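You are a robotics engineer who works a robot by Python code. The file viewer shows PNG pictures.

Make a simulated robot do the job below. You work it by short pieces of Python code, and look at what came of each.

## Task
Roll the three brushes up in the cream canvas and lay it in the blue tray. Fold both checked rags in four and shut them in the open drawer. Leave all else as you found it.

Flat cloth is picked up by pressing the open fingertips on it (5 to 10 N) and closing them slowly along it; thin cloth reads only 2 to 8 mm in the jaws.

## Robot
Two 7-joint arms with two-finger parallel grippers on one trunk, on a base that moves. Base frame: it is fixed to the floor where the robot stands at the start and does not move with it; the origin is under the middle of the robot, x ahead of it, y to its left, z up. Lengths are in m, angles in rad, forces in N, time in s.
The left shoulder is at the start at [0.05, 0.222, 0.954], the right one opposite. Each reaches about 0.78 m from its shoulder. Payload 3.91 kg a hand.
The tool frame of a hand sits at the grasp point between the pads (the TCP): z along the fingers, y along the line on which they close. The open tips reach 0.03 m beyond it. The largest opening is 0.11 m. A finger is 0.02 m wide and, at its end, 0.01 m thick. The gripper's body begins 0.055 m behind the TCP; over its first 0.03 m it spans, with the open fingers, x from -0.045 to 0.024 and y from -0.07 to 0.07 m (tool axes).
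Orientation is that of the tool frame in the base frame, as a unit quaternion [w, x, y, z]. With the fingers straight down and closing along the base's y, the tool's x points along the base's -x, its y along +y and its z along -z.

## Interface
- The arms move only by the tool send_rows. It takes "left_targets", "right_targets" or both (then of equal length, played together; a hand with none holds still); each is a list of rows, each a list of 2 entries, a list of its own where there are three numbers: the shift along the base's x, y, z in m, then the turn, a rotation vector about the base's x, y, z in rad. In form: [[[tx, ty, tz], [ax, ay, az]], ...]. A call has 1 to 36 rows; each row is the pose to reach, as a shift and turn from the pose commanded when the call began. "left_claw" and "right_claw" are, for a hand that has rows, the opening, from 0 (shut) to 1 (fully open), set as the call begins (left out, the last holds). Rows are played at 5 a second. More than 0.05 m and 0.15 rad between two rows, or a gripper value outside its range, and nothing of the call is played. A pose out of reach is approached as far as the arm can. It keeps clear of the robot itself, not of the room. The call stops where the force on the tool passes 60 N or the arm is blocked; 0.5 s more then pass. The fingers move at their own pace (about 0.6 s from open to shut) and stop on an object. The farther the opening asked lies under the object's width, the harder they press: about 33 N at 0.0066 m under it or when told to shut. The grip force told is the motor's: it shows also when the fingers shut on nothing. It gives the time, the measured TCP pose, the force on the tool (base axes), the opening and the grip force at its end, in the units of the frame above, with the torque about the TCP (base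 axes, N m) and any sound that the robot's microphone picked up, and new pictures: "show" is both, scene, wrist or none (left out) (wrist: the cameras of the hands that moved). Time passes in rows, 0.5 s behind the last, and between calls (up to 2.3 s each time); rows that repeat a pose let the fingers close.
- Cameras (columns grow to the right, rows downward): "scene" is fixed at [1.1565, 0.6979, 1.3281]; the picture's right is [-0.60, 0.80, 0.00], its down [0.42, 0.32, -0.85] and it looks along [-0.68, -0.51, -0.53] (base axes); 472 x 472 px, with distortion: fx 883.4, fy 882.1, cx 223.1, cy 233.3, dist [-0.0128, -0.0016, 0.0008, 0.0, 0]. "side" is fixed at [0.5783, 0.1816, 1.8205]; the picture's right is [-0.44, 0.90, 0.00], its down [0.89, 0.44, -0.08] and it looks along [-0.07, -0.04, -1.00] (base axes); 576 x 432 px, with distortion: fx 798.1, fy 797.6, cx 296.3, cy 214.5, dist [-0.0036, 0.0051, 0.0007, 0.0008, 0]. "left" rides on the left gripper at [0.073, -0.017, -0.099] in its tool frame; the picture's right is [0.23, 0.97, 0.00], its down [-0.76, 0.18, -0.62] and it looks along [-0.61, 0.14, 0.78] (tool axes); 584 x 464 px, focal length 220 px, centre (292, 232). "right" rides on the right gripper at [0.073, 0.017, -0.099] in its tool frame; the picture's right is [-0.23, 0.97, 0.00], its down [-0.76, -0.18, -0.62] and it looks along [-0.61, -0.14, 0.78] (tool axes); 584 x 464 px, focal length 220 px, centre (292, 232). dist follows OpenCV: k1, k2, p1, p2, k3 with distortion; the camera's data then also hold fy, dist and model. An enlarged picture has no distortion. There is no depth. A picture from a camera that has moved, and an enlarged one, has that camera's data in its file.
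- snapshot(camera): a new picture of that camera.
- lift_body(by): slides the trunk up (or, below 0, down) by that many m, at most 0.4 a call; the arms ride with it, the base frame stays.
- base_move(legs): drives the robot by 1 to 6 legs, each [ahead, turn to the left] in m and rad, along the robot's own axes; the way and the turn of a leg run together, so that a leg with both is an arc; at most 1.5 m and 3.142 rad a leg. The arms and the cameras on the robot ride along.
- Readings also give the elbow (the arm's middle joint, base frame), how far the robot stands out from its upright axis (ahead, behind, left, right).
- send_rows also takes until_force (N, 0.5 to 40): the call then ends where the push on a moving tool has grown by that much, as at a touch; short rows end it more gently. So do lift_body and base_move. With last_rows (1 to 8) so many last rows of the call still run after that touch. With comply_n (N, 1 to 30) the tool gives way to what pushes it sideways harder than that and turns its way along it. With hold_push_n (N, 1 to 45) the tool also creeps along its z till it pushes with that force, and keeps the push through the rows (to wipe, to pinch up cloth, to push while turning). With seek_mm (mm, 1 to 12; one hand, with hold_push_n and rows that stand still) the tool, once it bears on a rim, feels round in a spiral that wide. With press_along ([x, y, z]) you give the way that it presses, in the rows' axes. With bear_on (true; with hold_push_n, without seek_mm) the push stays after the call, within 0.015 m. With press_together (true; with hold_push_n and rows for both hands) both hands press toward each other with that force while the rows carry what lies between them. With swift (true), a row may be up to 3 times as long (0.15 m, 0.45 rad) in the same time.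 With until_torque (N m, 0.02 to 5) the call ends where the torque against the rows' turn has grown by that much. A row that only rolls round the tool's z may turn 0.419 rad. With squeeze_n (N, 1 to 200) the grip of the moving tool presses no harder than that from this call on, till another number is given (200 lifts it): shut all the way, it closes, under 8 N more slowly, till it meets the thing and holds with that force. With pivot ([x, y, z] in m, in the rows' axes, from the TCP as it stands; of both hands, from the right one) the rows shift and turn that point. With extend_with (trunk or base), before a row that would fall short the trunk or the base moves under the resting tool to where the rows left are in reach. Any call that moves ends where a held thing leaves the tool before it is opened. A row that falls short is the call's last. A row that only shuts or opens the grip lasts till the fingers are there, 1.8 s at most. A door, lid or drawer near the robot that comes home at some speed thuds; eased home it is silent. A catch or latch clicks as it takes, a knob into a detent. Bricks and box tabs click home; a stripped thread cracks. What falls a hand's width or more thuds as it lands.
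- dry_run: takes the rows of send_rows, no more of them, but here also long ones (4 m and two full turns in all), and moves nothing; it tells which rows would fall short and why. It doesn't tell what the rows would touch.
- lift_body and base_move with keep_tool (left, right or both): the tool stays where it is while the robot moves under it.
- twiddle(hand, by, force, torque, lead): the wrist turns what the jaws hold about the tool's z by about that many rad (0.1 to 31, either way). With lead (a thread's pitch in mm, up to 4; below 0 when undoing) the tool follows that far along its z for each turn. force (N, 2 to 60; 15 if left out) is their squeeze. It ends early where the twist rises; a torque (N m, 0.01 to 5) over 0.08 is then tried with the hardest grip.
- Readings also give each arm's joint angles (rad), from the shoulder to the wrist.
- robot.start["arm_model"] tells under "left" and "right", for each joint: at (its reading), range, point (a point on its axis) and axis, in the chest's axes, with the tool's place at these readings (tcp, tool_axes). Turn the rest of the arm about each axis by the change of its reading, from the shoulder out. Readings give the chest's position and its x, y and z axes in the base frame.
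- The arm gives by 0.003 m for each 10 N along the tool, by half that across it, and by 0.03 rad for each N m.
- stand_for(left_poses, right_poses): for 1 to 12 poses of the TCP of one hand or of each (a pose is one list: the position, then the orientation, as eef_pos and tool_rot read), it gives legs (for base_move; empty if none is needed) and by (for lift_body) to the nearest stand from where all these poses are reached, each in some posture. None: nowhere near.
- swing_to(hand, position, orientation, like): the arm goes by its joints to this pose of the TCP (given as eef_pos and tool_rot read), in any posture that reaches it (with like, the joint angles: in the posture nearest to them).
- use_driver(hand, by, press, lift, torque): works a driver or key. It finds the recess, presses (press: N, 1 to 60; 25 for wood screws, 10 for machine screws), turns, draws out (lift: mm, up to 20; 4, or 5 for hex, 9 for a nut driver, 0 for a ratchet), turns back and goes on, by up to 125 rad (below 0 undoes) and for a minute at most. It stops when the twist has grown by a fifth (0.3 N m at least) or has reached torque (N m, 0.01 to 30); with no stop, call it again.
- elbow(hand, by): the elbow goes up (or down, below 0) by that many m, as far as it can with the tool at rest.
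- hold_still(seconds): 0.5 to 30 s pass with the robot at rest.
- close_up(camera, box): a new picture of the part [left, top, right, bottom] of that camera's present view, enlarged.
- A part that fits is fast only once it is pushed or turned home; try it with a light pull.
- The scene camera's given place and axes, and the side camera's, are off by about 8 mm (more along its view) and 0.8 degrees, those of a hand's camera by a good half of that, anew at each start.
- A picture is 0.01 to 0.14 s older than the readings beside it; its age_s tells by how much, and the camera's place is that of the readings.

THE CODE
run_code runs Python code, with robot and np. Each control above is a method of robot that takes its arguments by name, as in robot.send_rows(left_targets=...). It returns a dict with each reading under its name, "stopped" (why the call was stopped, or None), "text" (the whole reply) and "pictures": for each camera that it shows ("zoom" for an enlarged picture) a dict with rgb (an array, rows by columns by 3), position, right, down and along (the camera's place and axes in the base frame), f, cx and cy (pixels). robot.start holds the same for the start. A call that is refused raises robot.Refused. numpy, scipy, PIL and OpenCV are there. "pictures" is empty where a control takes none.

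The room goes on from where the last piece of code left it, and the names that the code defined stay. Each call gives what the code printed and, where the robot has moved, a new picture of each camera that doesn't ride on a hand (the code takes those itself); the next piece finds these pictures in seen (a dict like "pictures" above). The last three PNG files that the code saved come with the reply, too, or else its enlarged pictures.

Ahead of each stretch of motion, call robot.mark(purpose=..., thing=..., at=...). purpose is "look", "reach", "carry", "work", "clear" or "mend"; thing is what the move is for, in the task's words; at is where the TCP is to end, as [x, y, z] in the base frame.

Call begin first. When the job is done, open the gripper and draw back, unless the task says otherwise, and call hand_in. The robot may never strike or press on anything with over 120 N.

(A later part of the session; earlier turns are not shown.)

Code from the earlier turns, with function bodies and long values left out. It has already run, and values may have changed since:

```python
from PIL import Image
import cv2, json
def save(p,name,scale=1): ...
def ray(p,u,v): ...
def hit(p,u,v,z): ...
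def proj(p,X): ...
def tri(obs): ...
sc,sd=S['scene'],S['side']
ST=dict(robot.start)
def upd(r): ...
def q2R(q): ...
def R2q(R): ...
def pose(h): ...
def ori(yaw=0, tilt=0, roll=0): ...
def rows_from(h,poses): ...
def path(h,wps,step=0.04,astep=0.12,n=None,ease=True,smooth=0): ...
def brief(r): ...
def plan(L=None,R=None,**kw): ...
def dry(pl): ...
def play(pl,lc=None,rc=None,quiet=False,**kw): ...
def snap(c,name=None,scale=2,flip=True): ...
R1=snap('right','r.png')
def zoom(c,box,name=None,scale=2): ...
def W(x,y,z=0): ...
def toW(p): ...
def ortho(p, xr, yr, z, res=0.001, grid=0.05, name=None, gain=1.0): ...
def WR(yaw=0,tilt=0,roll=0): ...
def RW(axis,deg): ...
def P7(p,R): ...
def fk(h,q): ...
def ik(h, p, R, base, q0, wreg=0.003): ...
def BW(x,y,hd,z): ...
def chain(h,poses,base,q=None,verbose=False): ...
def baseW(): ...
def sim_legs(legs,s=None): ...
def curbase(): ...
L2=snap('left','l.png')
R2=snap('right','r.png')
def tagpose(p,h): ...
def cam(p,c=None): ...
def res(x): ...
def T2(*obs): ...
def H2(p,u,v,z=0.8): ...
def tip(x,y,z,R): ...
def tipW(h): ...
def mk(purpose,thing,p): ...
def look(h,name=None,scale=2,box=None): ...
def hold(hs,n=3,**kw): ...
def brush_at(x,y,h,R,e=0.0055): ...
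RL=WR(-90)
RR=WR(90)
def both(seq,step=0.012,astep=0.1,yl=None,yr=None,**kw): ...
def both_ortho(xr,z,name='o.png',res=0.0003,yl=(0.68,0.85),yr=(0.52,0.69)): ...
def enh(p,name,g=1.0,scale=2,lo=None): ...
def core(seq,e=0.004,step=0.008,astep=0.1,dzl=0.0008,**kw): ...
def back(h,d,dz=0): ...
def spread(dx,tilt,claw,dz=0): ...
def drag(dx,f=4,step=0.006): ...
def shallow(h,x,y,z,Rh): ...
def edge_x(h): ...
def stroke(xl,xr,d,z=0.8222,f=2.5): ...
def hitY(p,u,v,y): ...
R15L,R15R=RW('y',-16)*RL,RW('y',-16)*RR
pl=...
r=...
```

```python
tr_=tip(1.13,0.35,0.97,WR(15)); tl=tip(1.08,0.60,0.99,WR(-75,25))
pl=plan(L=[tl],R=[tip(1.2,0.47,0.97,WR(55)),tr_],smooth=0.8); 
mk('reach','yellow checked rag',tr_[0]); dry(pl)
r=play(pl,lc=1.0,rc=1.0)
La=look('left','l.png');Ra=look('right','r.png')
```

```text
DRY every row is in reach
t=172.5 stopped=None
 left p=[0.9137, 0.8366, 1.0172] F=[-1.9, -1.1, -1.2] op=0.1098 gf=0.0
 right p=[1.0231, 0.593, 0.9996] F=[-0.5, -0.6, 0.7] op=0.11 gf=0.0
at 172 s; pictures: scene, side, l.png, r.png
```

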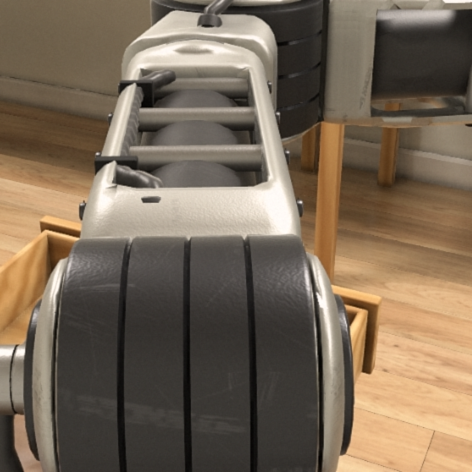

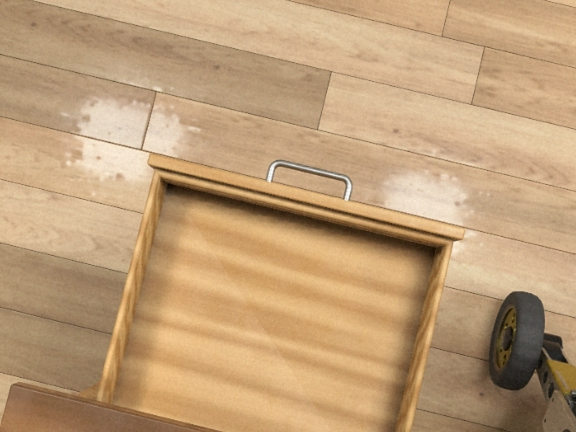

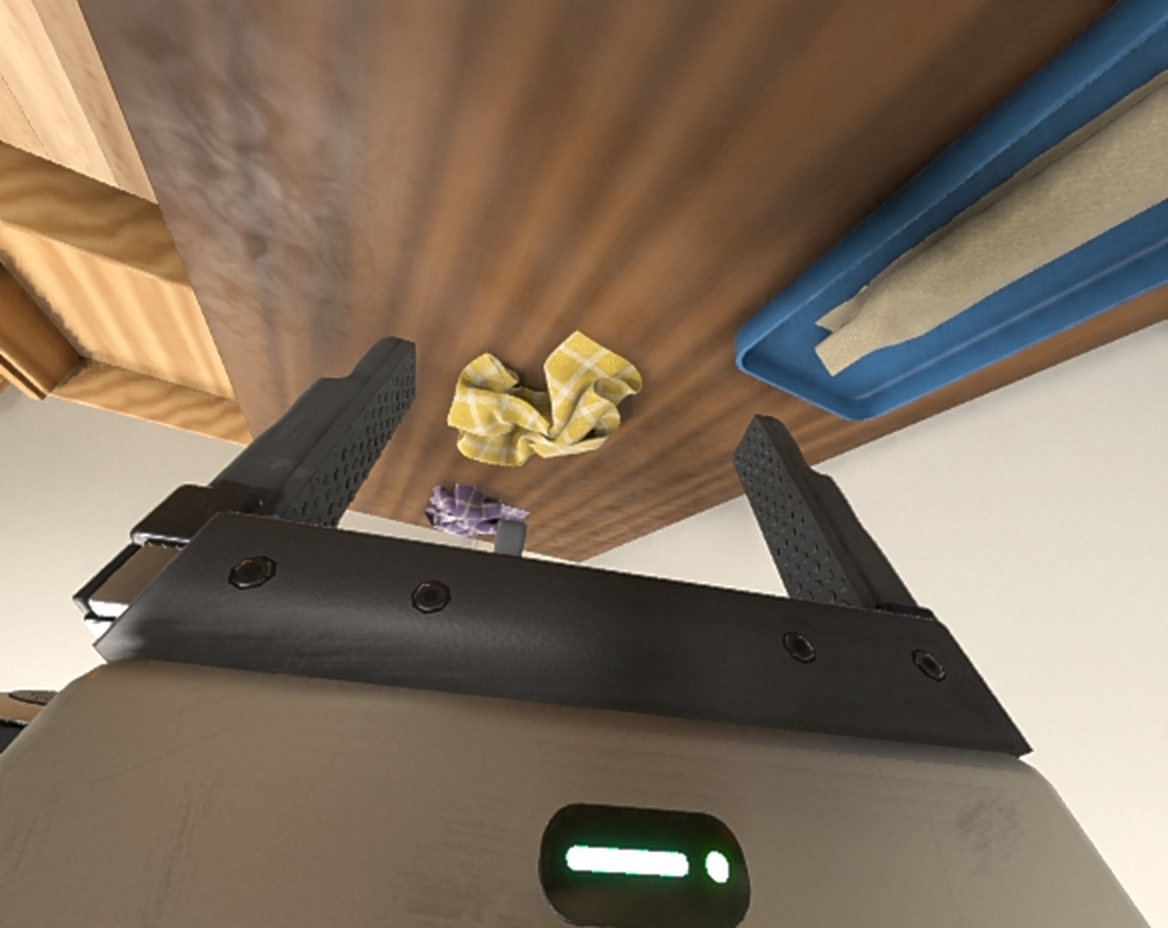

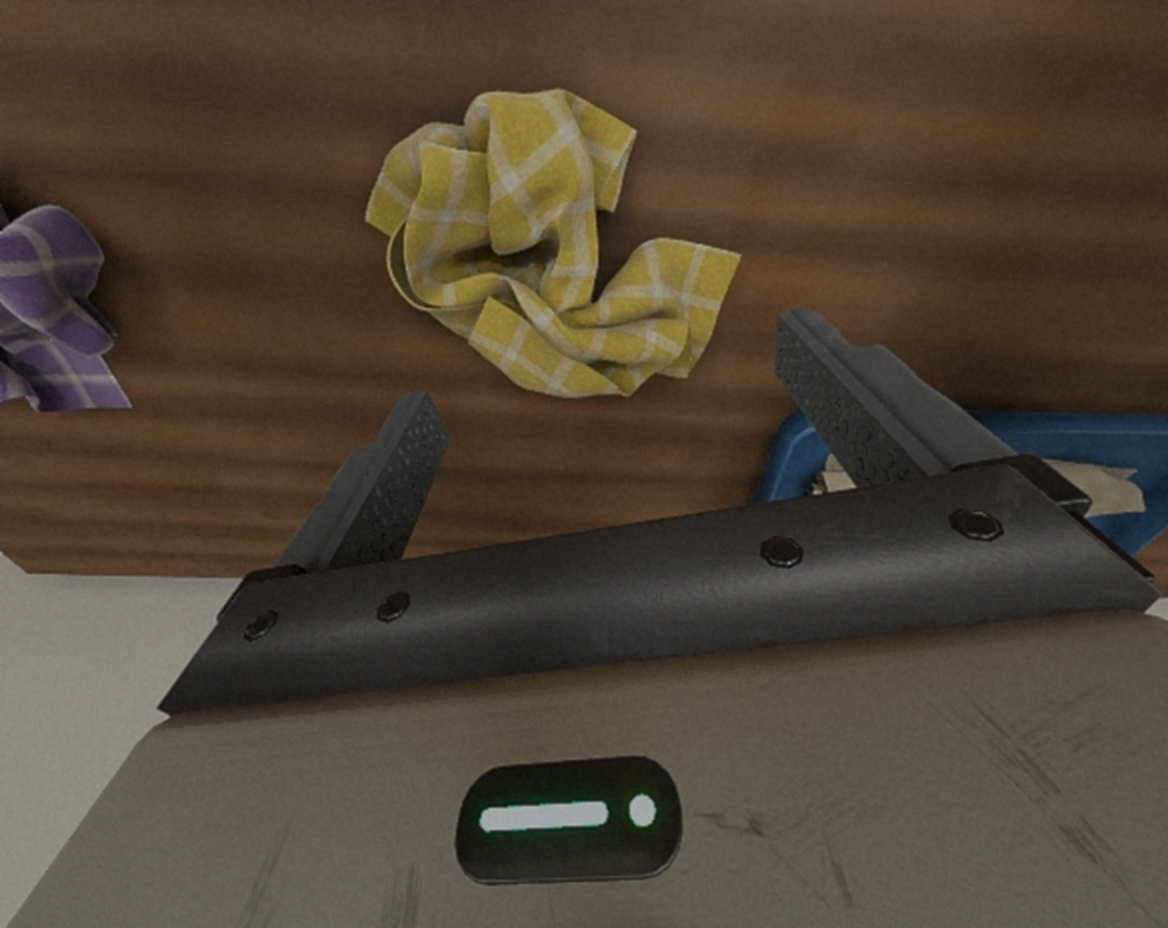

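```python
YR1=look('right',box=[170,35,385,206]); enh(YR1,'r.png',0.85); YL1=look('left',box=[210,150,335,249]); enh(YL1,'l.png',1.0)
im=ortho(cam(YR1),(1.0,1.3),(0.19,0.49),0.81,0.0003,0.02,'o.png',1.5)
PL0=look('left',box=[200,232,280,280])
```

```text
at 172 s; pictures: r.png, l.png, o.png
```

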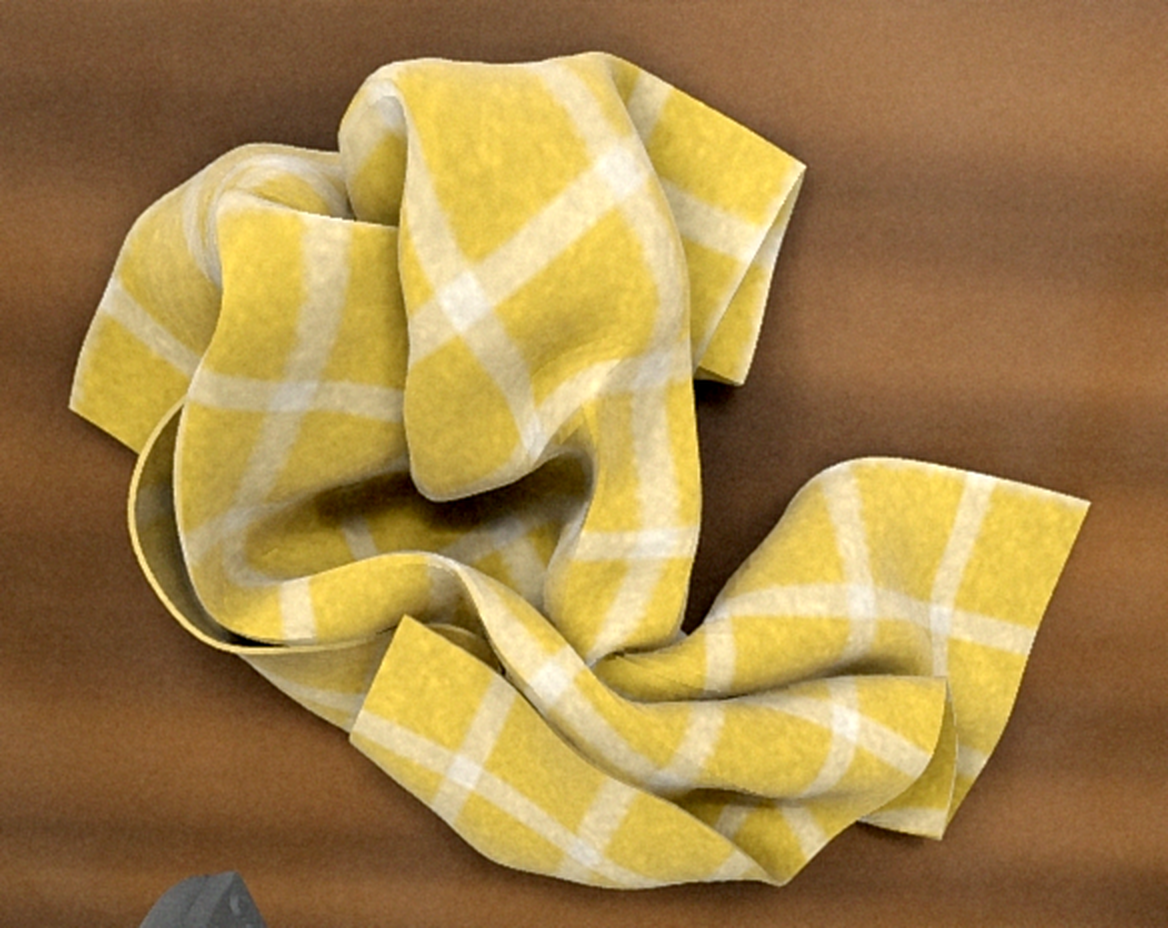

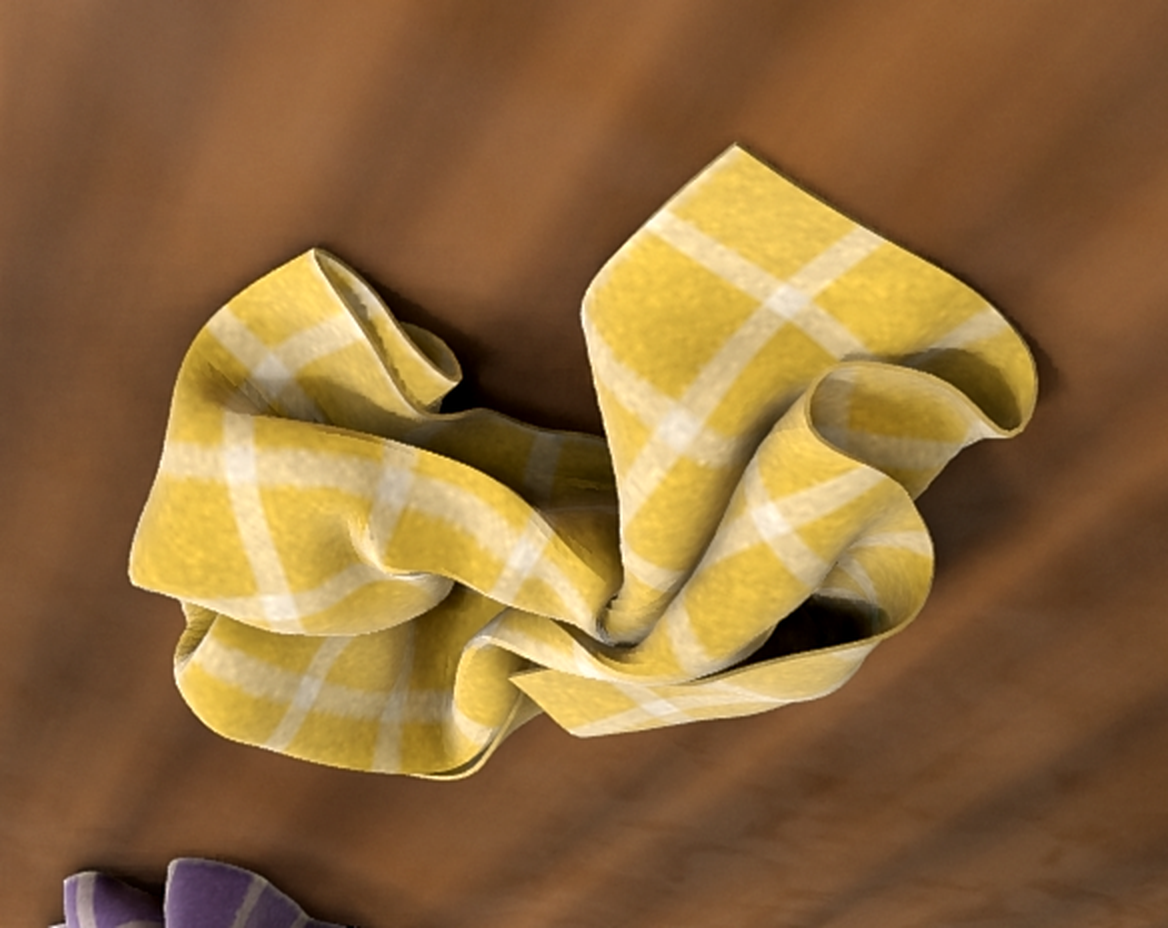

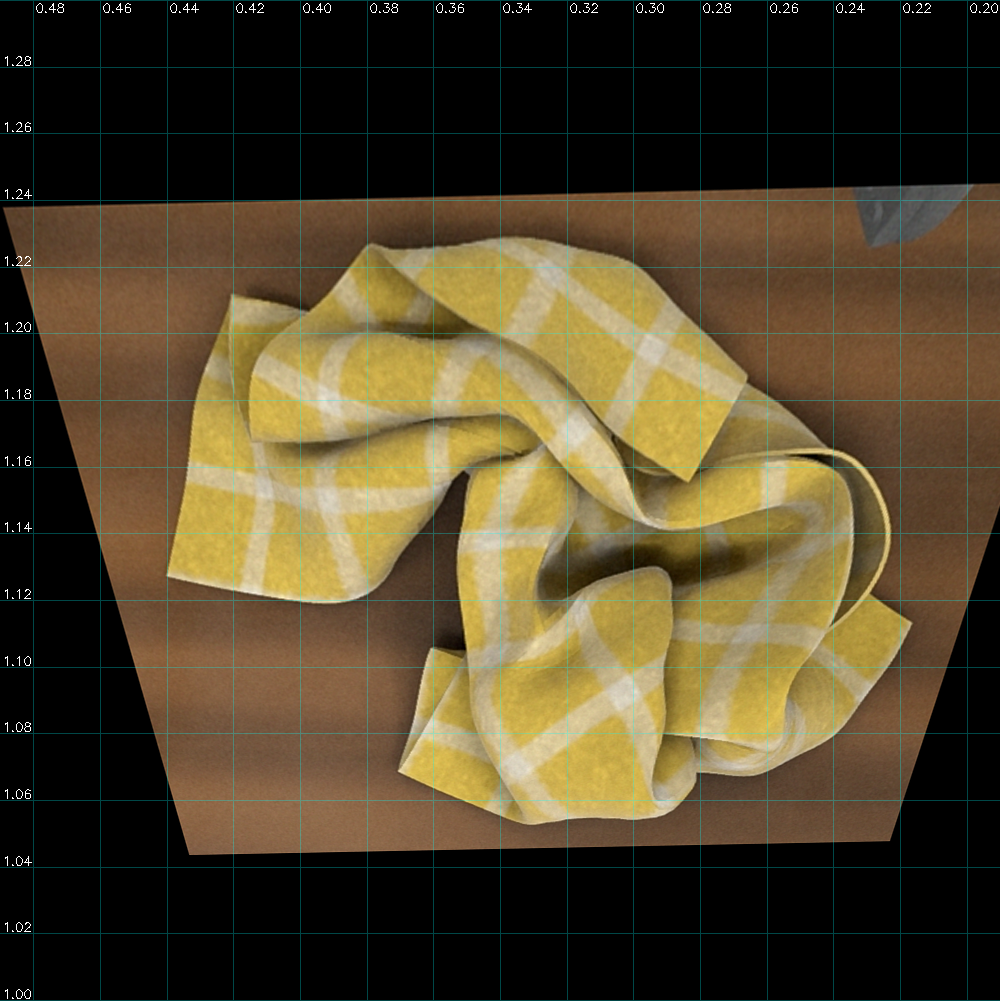

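```python
for nm,a,b_ in [('C1',(1090,503),(736,144)),('C1 cross',(940,620),(787,302)),('C2',(405,615),(510,677)),('C2 other edge stripe',(354,722),(574,731)),('C2 bend',(349,738),(582,737)),('C2 cross',(465,772),(655,705)),('C2 edge stripe',(495,678),(622,682)),('ridge cross',(552,682),(575,660)),('ridge top',(440,556),(480,635)),('big cross',(465,305),(280,605)),('big cross2',(618,172),(240,462)),('fold tip',(804,165),(315,249))]:
    print(nm,T2((YR1,*a),(YL1,*b_)))
Z=look('left',box=[255,205,300,240]); enh(Z,'l.png')
```

```text
C1 (array([1.1297, 0.4431, 0.8008]), array([ 0. ,  0.3, -0.2, -0.1]))
C1 cross (array([1.1562, 0.4123, 0.8037]), array([ 0. ,  0.5, -0.5, -0.3]))
C2 (array([1.1473, 0.2892, 0.8362]), array([ 0.1,  1.1, -0.8, -0.4]))
C2 other edge stripe (array([1.1704, 0.2751, 0.8376]), array([-0.1, -0.4,  0.4,  0.3]))
C2 bend (array([1.1737, 0.2735, 0.8378]), array([-0.2, -1.5,  1.1,  0.8]))
C2 cross (array([1.1821, 0.2993, 0.8371]), array([-0.1, -0.8,  0.6,  0.5]))
C2 edge stripe (array([1.1648, 0.3082, 0.8377]), array([ 1.5, 11.3, -8.7, -5.3]))
ridge cross (array([1.1552, 0.3212, 0.8454]), array([-0.4, -4.9,  3.7,  2.5]))
ridge top (array([1.1361, 0.2973, 0.8324]), array([ 0.1,  1.3, -0.9, -0.4]))
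big cross (array([1.0884, 0.3086, 0.8477]), array([-0. , -0. ,  0.1,  0.1]))
big cross2 (array([1.0696, 0.3354, 0.8329]), array([ 0. ,  0.4, -0.2, -0. ]))
fold tip (array([1.0692, 0.3711, 0.8017]), array([ 0. ,  1.4, -1. , -0.3]))
at 172 s; pictures: l.png
```

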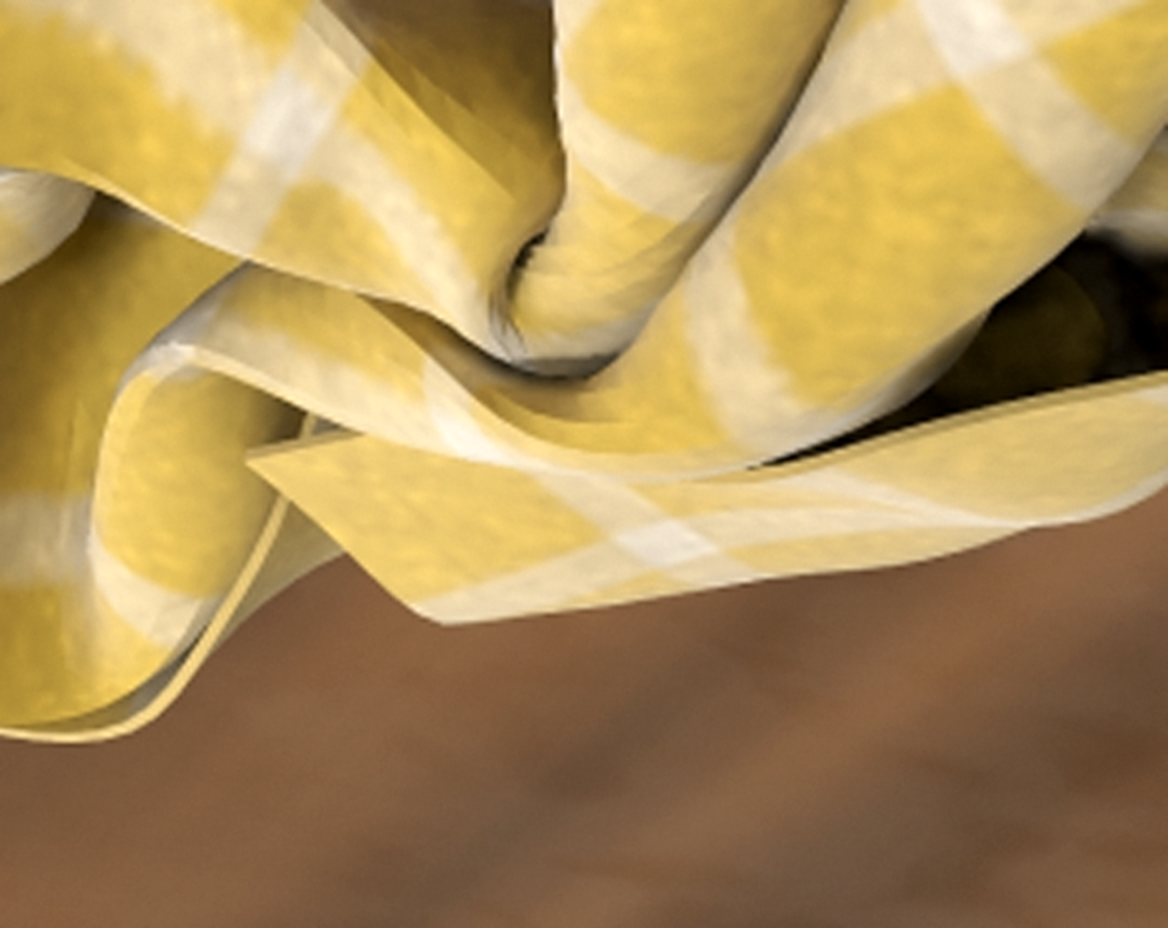

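```python
Rc=WR(-52)
t=tip(1.147,0.4215,0.8025,Rc)
pl=plan(L=[tip(1.03,0.76,1.0,WR(-80,62))],R=[tip(1.147,0.4215,0.87,Rc),tip(1.147,0.4215,0.83,Rc)],smooth=0.6)
mk('reach','yellow checked rag',t[0]); dry(pl)
r=play(pl,lc=0.45,rc=0.27); print(r['left_joint angles'],r['right_joint angles'])
Ra=look('right','r.png',box=[160,60,440,290])
im=ortho(cam(Ra),(1.09,1.21),(0.36,0.48),0.802,0.0002,0.02,None,1.5)
def draw_fingers(im,h_or_pose,op,xr,yr,res,col=(255,0,0)):
    p,R=h_or_pose; c=p+0.03*R.apply([0,0,1])
    for s in(-1,1):
        pts=[toW(c+R.apply([a,s*(op/2+b),0])) for a,b in((-.01,0),(.01,0),(.01,.009),(-.01,.009))]
        cv2.polylines(im,[np.array([[(yr[1]-q[1])/res,(xr[1]-q[0])/res] for q in pts]).astype(np.int32)],True,col,1)
    return im
Image.fromarray(draw_fingers(im,t,0.03,(1.09,1.21),(0.36,0.48),0.0002)).save('o.png')
```

```text
DRY every row is in reach
t=175.4 stopped=None
 left p=[0.8235, 0.9955, 1.0143] F=[-1.7, -0.1, -1.0] op=0.0499 gf=0.0
 right p=[1.0241, 0.6676, 0.8602] F=[-0.5, 0.1, 0.0] op=0.0301 gf=0.0
[0.792, 1.005, -0.864, 2.222, 1.703, -0.805, -0.494] [1.367, 0.88, -1.604, 1.468, 1.454, -1.368, 1.508]
at 175 s; pictures: scene, side, r.png, o.png
```

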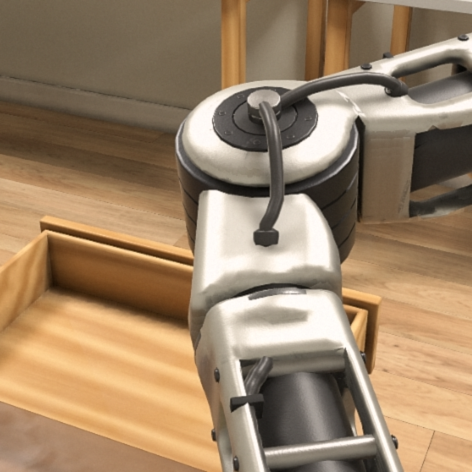

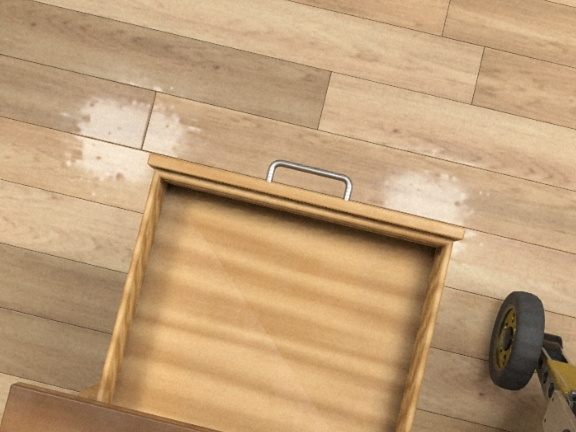

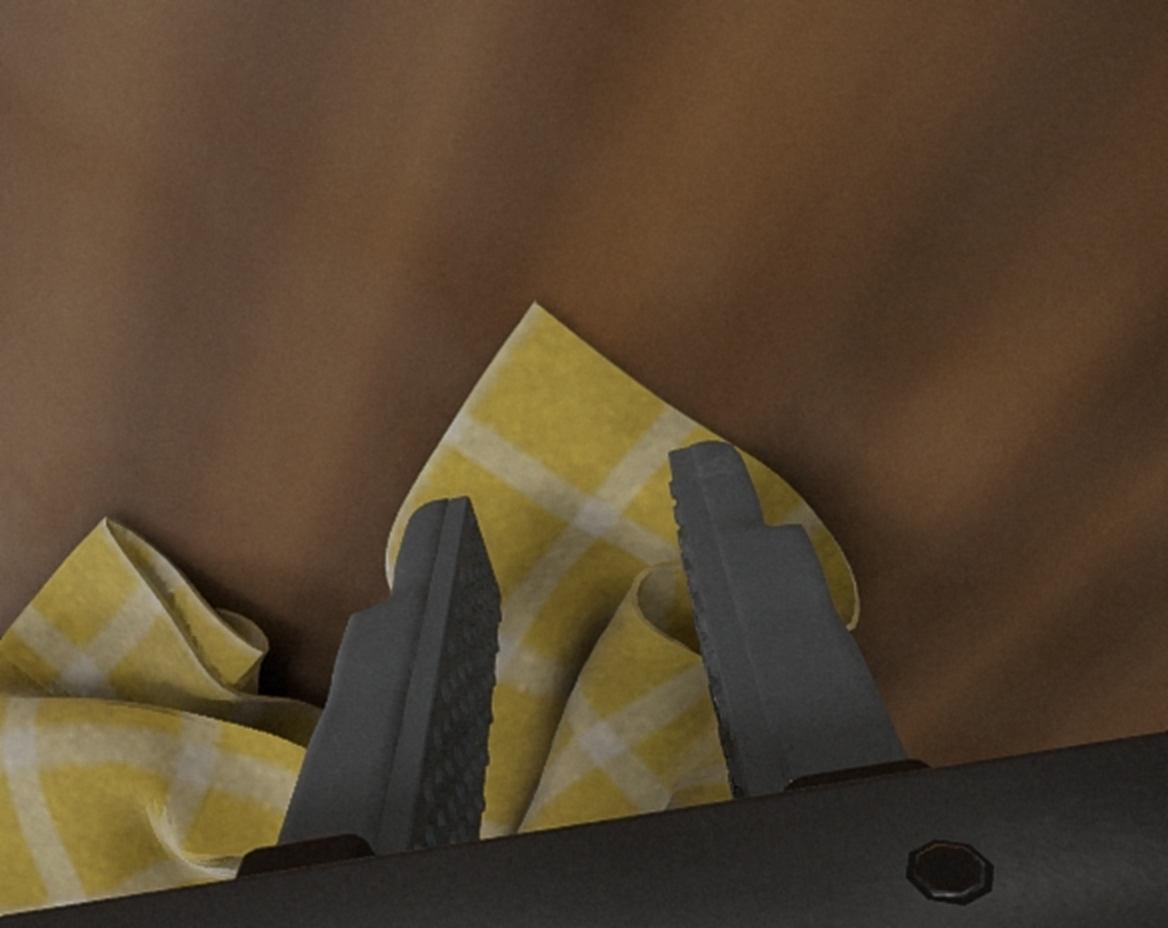

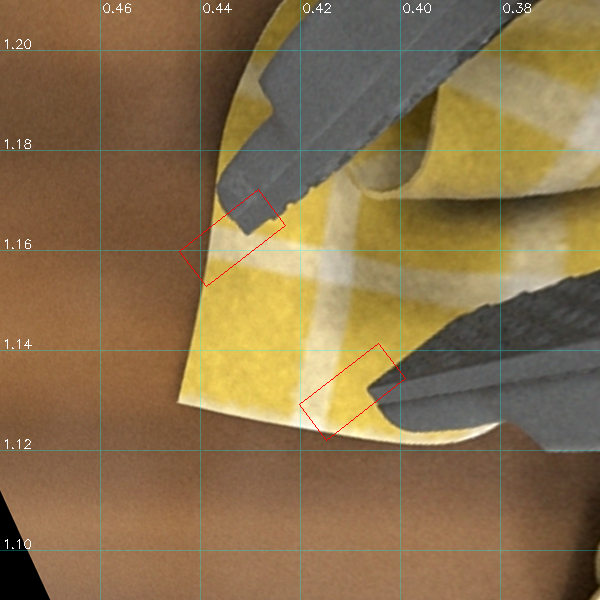

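```python
import time, inspect
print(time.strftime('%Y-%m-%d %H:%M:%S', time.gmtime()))
print(tipW('left'), tipW('right'), baseW())
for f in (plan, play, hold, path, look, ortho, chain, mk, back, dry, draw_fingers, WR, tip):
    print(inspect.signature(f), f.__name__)
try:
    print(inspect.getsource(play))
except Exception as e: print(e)
pl_=look('left','l0'); pr_=look('right','r0')
```

```text
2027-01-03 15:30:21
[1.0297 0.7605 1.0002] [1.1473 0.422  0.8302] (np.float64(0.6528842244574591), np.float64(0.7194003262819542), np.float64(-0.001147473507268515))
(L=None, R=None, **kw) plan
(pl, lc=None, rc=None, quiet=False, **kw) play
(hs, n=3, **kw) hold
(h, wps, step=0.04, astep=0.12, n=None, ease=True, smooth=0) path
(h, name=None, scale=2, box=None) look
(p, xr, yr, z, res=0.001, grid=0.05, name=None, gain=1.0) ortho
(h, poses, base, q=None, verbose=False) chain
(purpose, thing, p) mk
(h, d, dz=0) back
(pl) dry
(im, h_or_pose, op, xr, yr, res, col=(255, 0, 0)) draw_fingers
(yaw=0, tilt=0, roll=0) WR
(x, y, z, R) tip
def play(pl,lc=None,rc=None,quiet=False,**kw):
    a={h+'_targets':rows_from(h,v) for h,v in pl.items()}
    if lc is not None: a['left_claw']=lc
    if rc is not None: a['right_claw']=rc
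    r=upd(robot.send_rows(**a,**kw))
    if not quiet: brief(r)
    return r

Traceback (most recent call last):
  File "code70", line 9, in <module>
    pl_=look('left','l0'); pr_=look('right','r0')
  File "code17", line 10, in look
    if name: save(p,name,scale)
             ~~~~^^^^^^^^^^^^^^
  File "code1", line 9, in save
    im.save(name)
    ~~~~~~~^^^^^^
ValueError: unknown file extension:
at 175 s; pictures: none, as the robot has not moved
```

```python
pl_=look('left','l0.png'); pr_=look('right','r0.png')
```

```text
at 175 s; pictures: l0.png, r0.png
```

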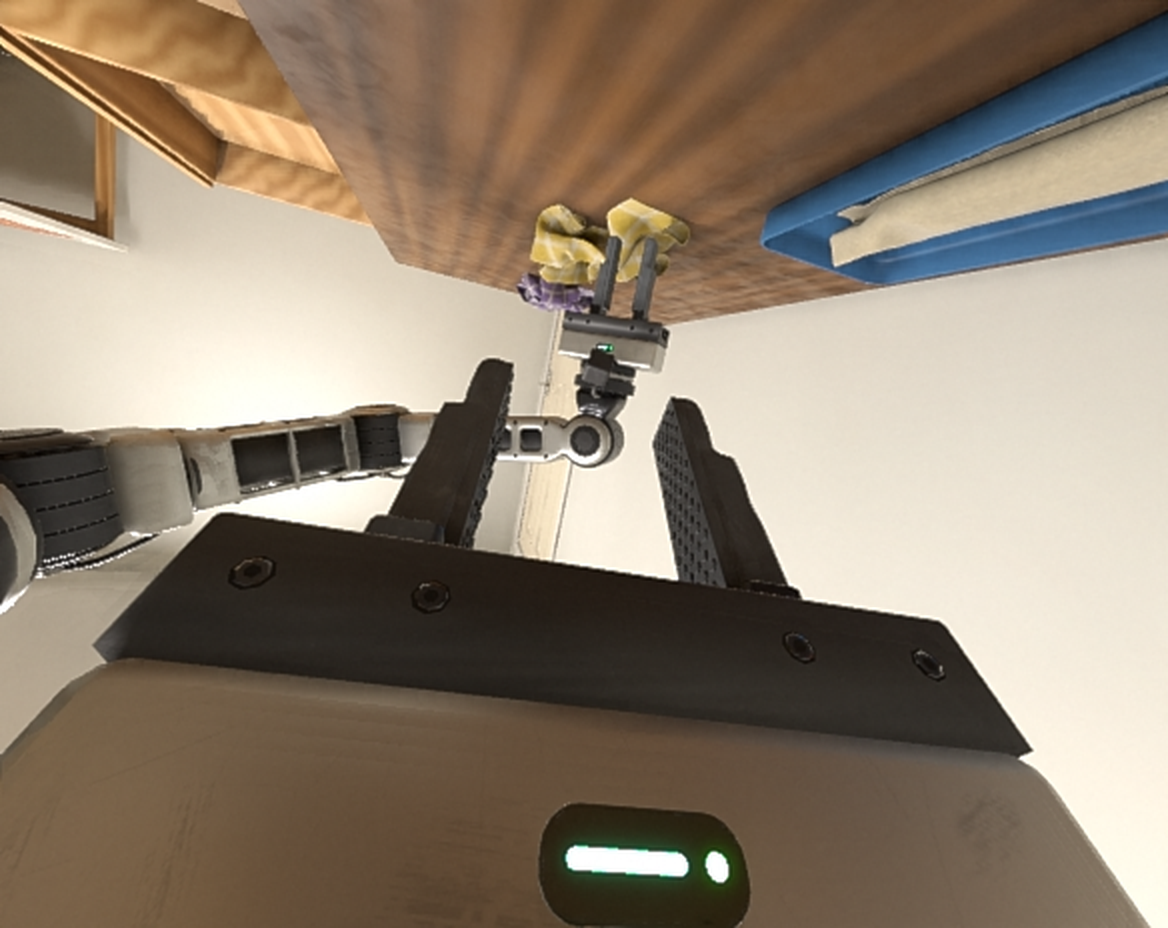

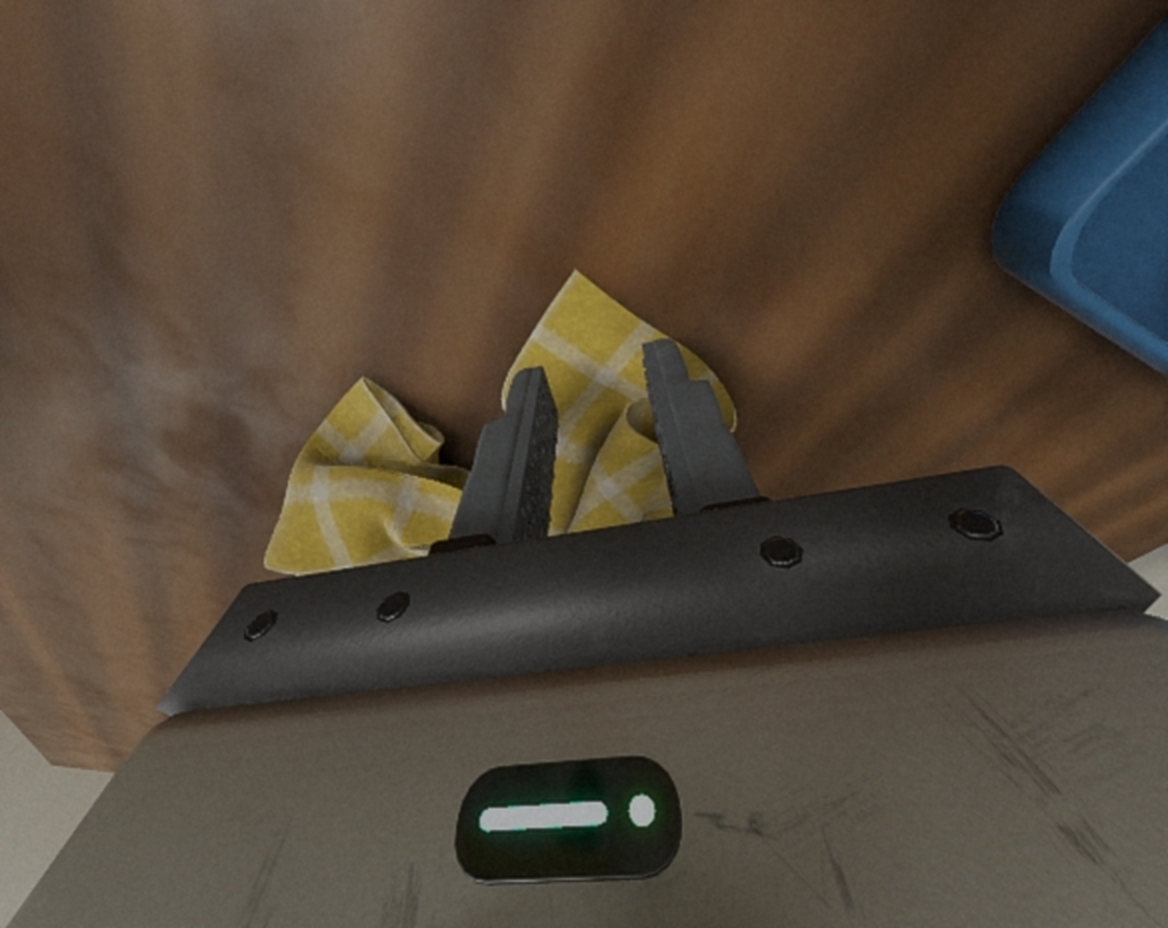

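```python
Rc=WR(-52)
t=tip(1.147,0.4215,0.8025,Rc)
mk('reach','yellow checked rag',t[0])
r=play(plan(R=[t],step=0.015),quiet=True)
r=hold(['right'],3,hold_push_n=7); print(tipW('right'))
r=hold(['right'],7,rc=0,hold_push_n=7,squeeze_n=25); print(tipW('right'))
pl_=look('left','l0.png',box=[230,70,400,200]); pr_=look('right','r0.png')
```

```text
t=177.2 stopped=None
 left p=[0.8231, 0.9953, 1.0142] F=[-1.5, -0.5, -1.2] op=0.0499 gf=0.0
 right p=[1.0247, 0.6664, 0.8312] F=[-0.8, -0.7, 7.9] op=0.0301 gf=0.0
[1.1476 0.4209 0.8012]
t=179.9 stopped=None
 left p=[0.8234, 0.9954, 1.014] F=[-1.7, -0.2, -1.3] op=0.0499 gf=0.0
 right p=[1.0241, 0.6671, 0.8314] F=[2.2, -0.4, 4.6] op=0.0 gf=25.6
[1.1472 0.4216 0.8014]
at 180 s; pictures: scene, side, l0.png, r0.png
```

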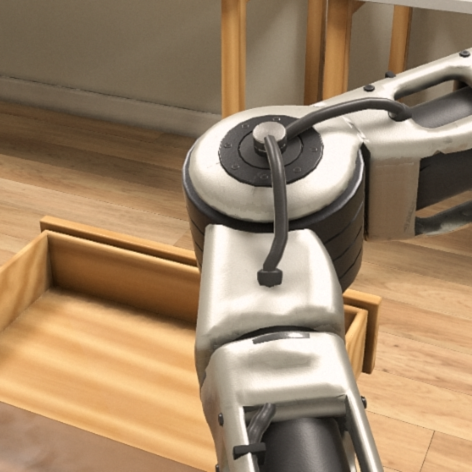

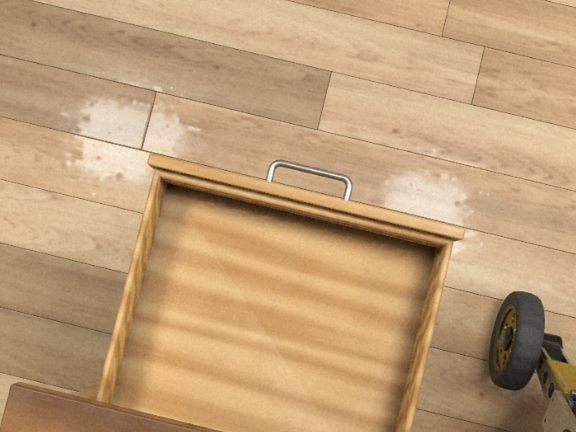

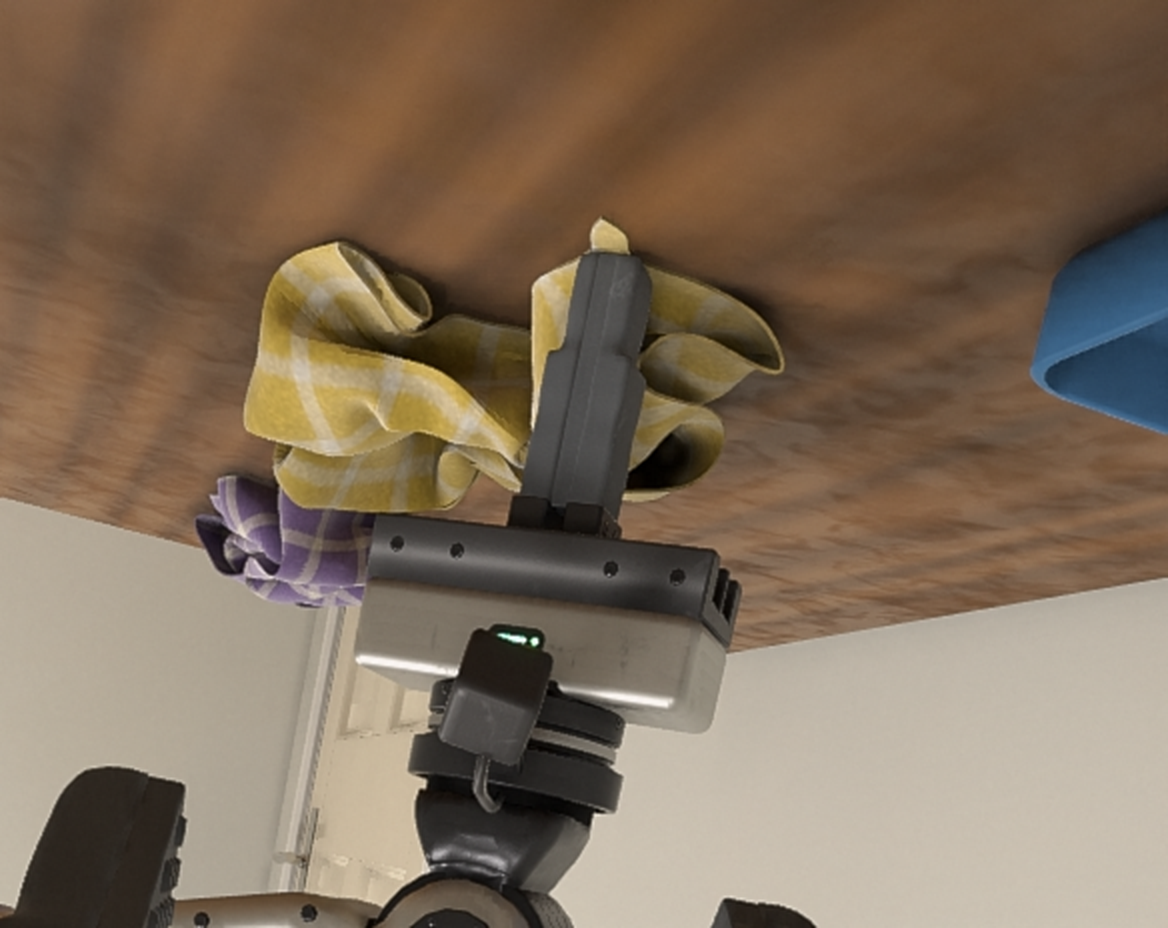

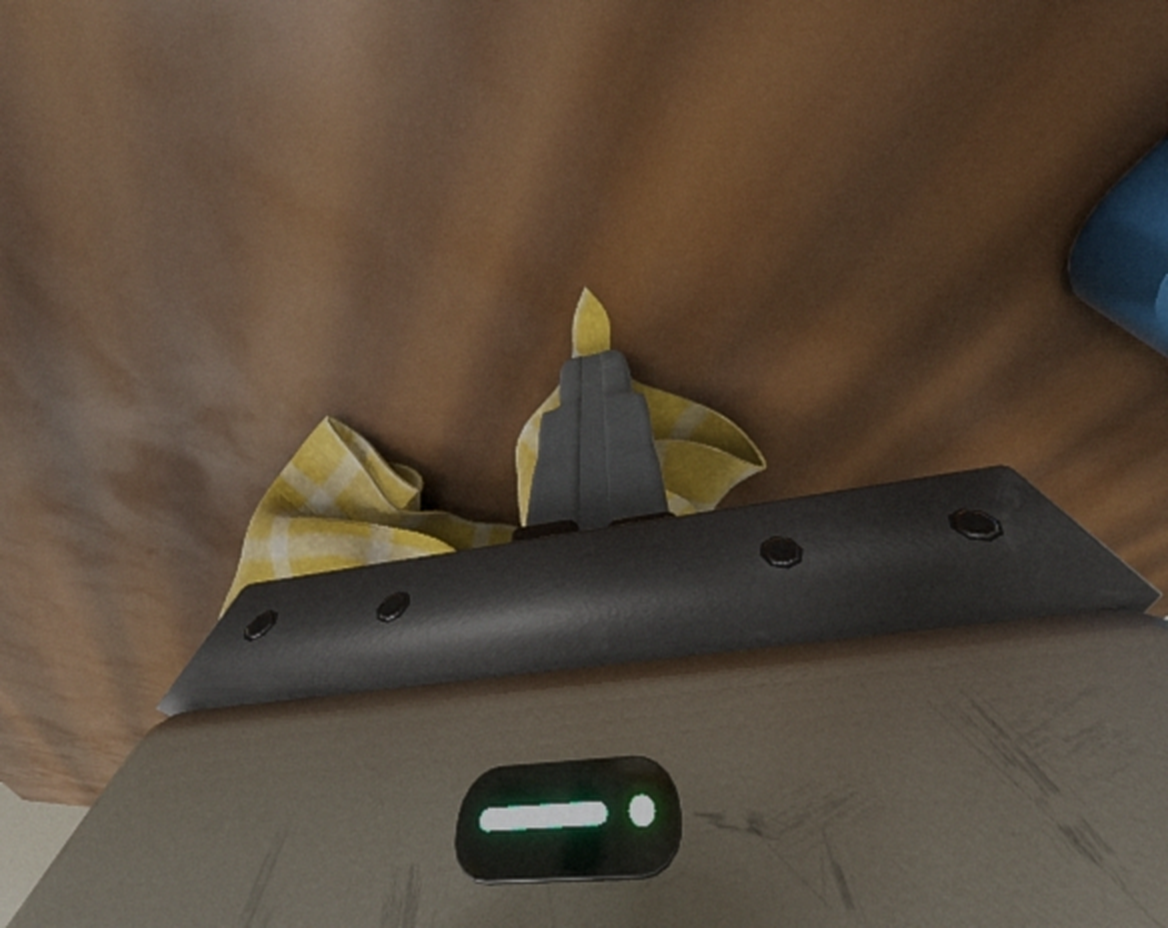

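```python
t=tip(1.135,0.425,0.87,Rc)
mk('work','yellow checked rag',t[0])
r=play(plan(R=[t],step=0.02))
pl_=look('left','l0.png',box=[230,70,400,200]); pr_=look('right','r0.png')
```

```text
t=181.2 stopped=None
 left p=[0.8237, 0.9953, 1.0141] F=[-1.6, -0.2, -0.9] op=0.0499 gf=0.0
 right p=[1.0116, 0.6667, 0.8976] F=[1.0, 0.3, 0.5] op=0.0 gf=25.7
at 181 s; pictures: scene, side, l0.png, r0.png
```

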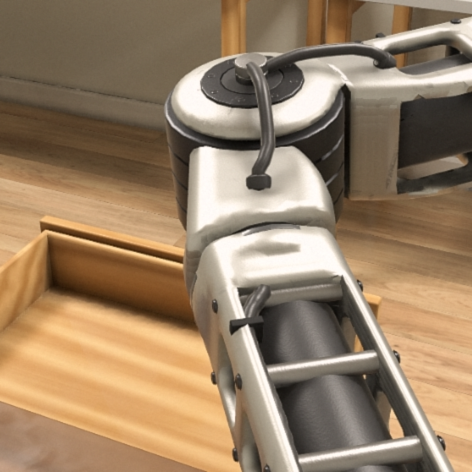

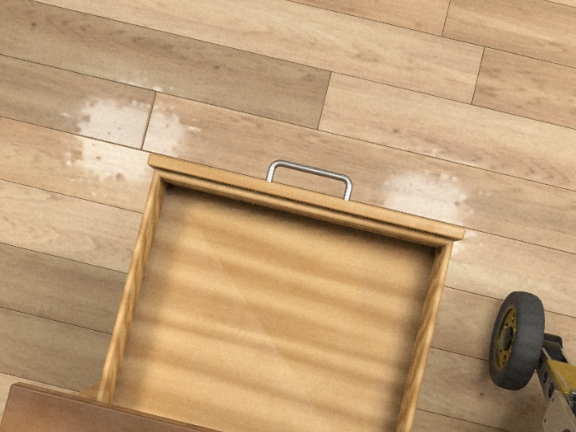

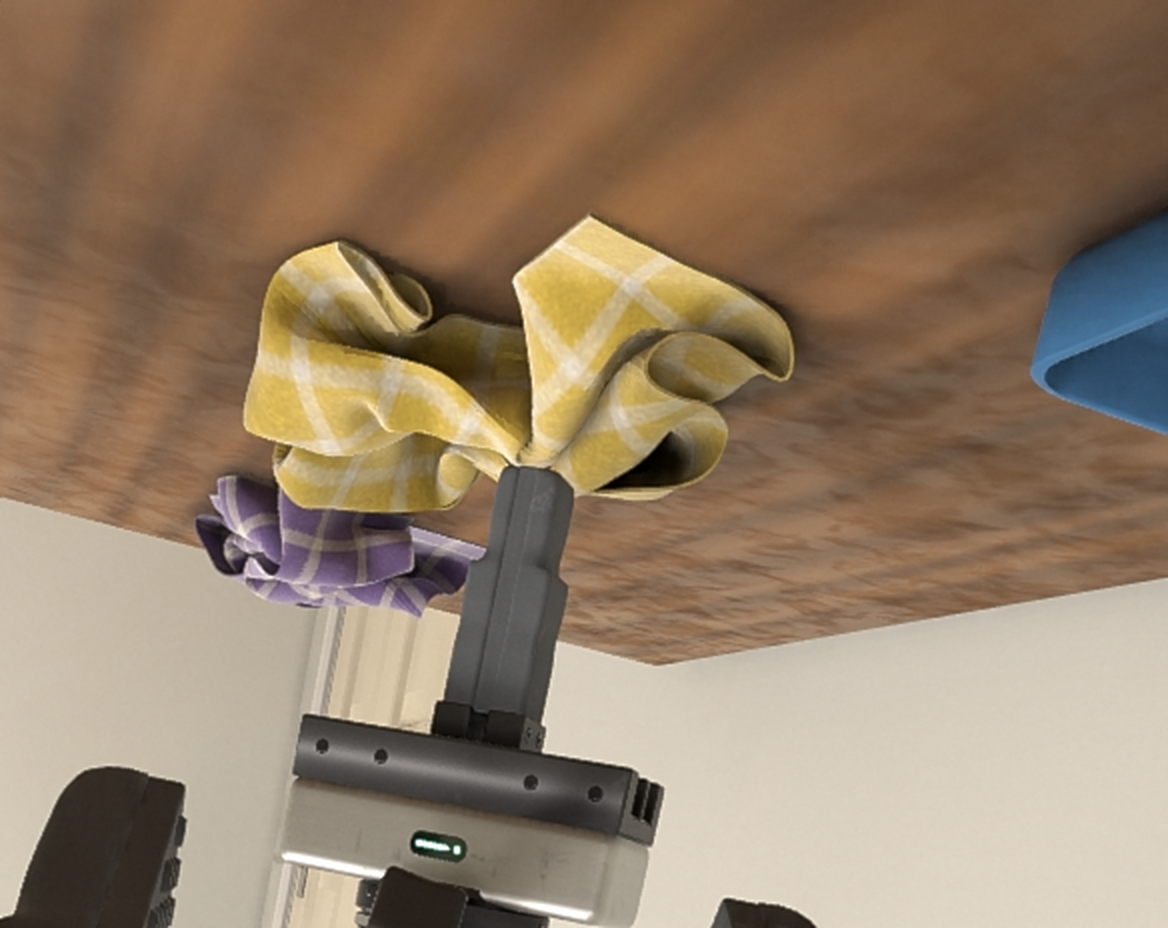

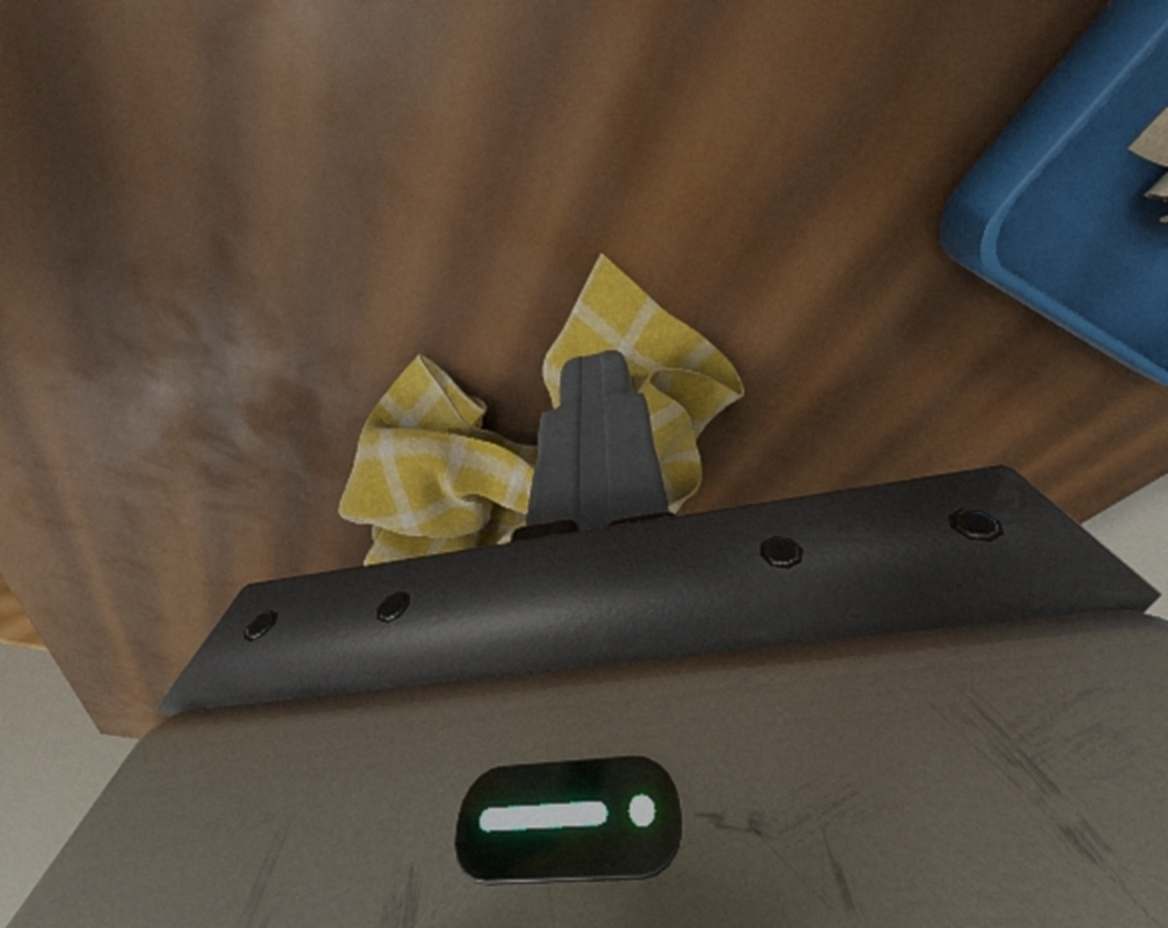

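```python
pz=look('right',None,box=[230,100,400,270])
xr=(1.08,1.24); yr=(0.33,0.47)
im=ortho(cam(pz),xr,yr,0.802,0.00025,0.02,gain=1.5)
pl_=look('left',None,box=[270,80,360,170])
im2=ortho(cam(pl_),xr,yr,0.802,0.00025,0.02,gain=1.0)
Image.fromarray(np.hstack([im,im2])).save('o.png')
save(pl_,'l0.png',2)
```

```text
at 181 s; pictures: o.png, l0.png
```

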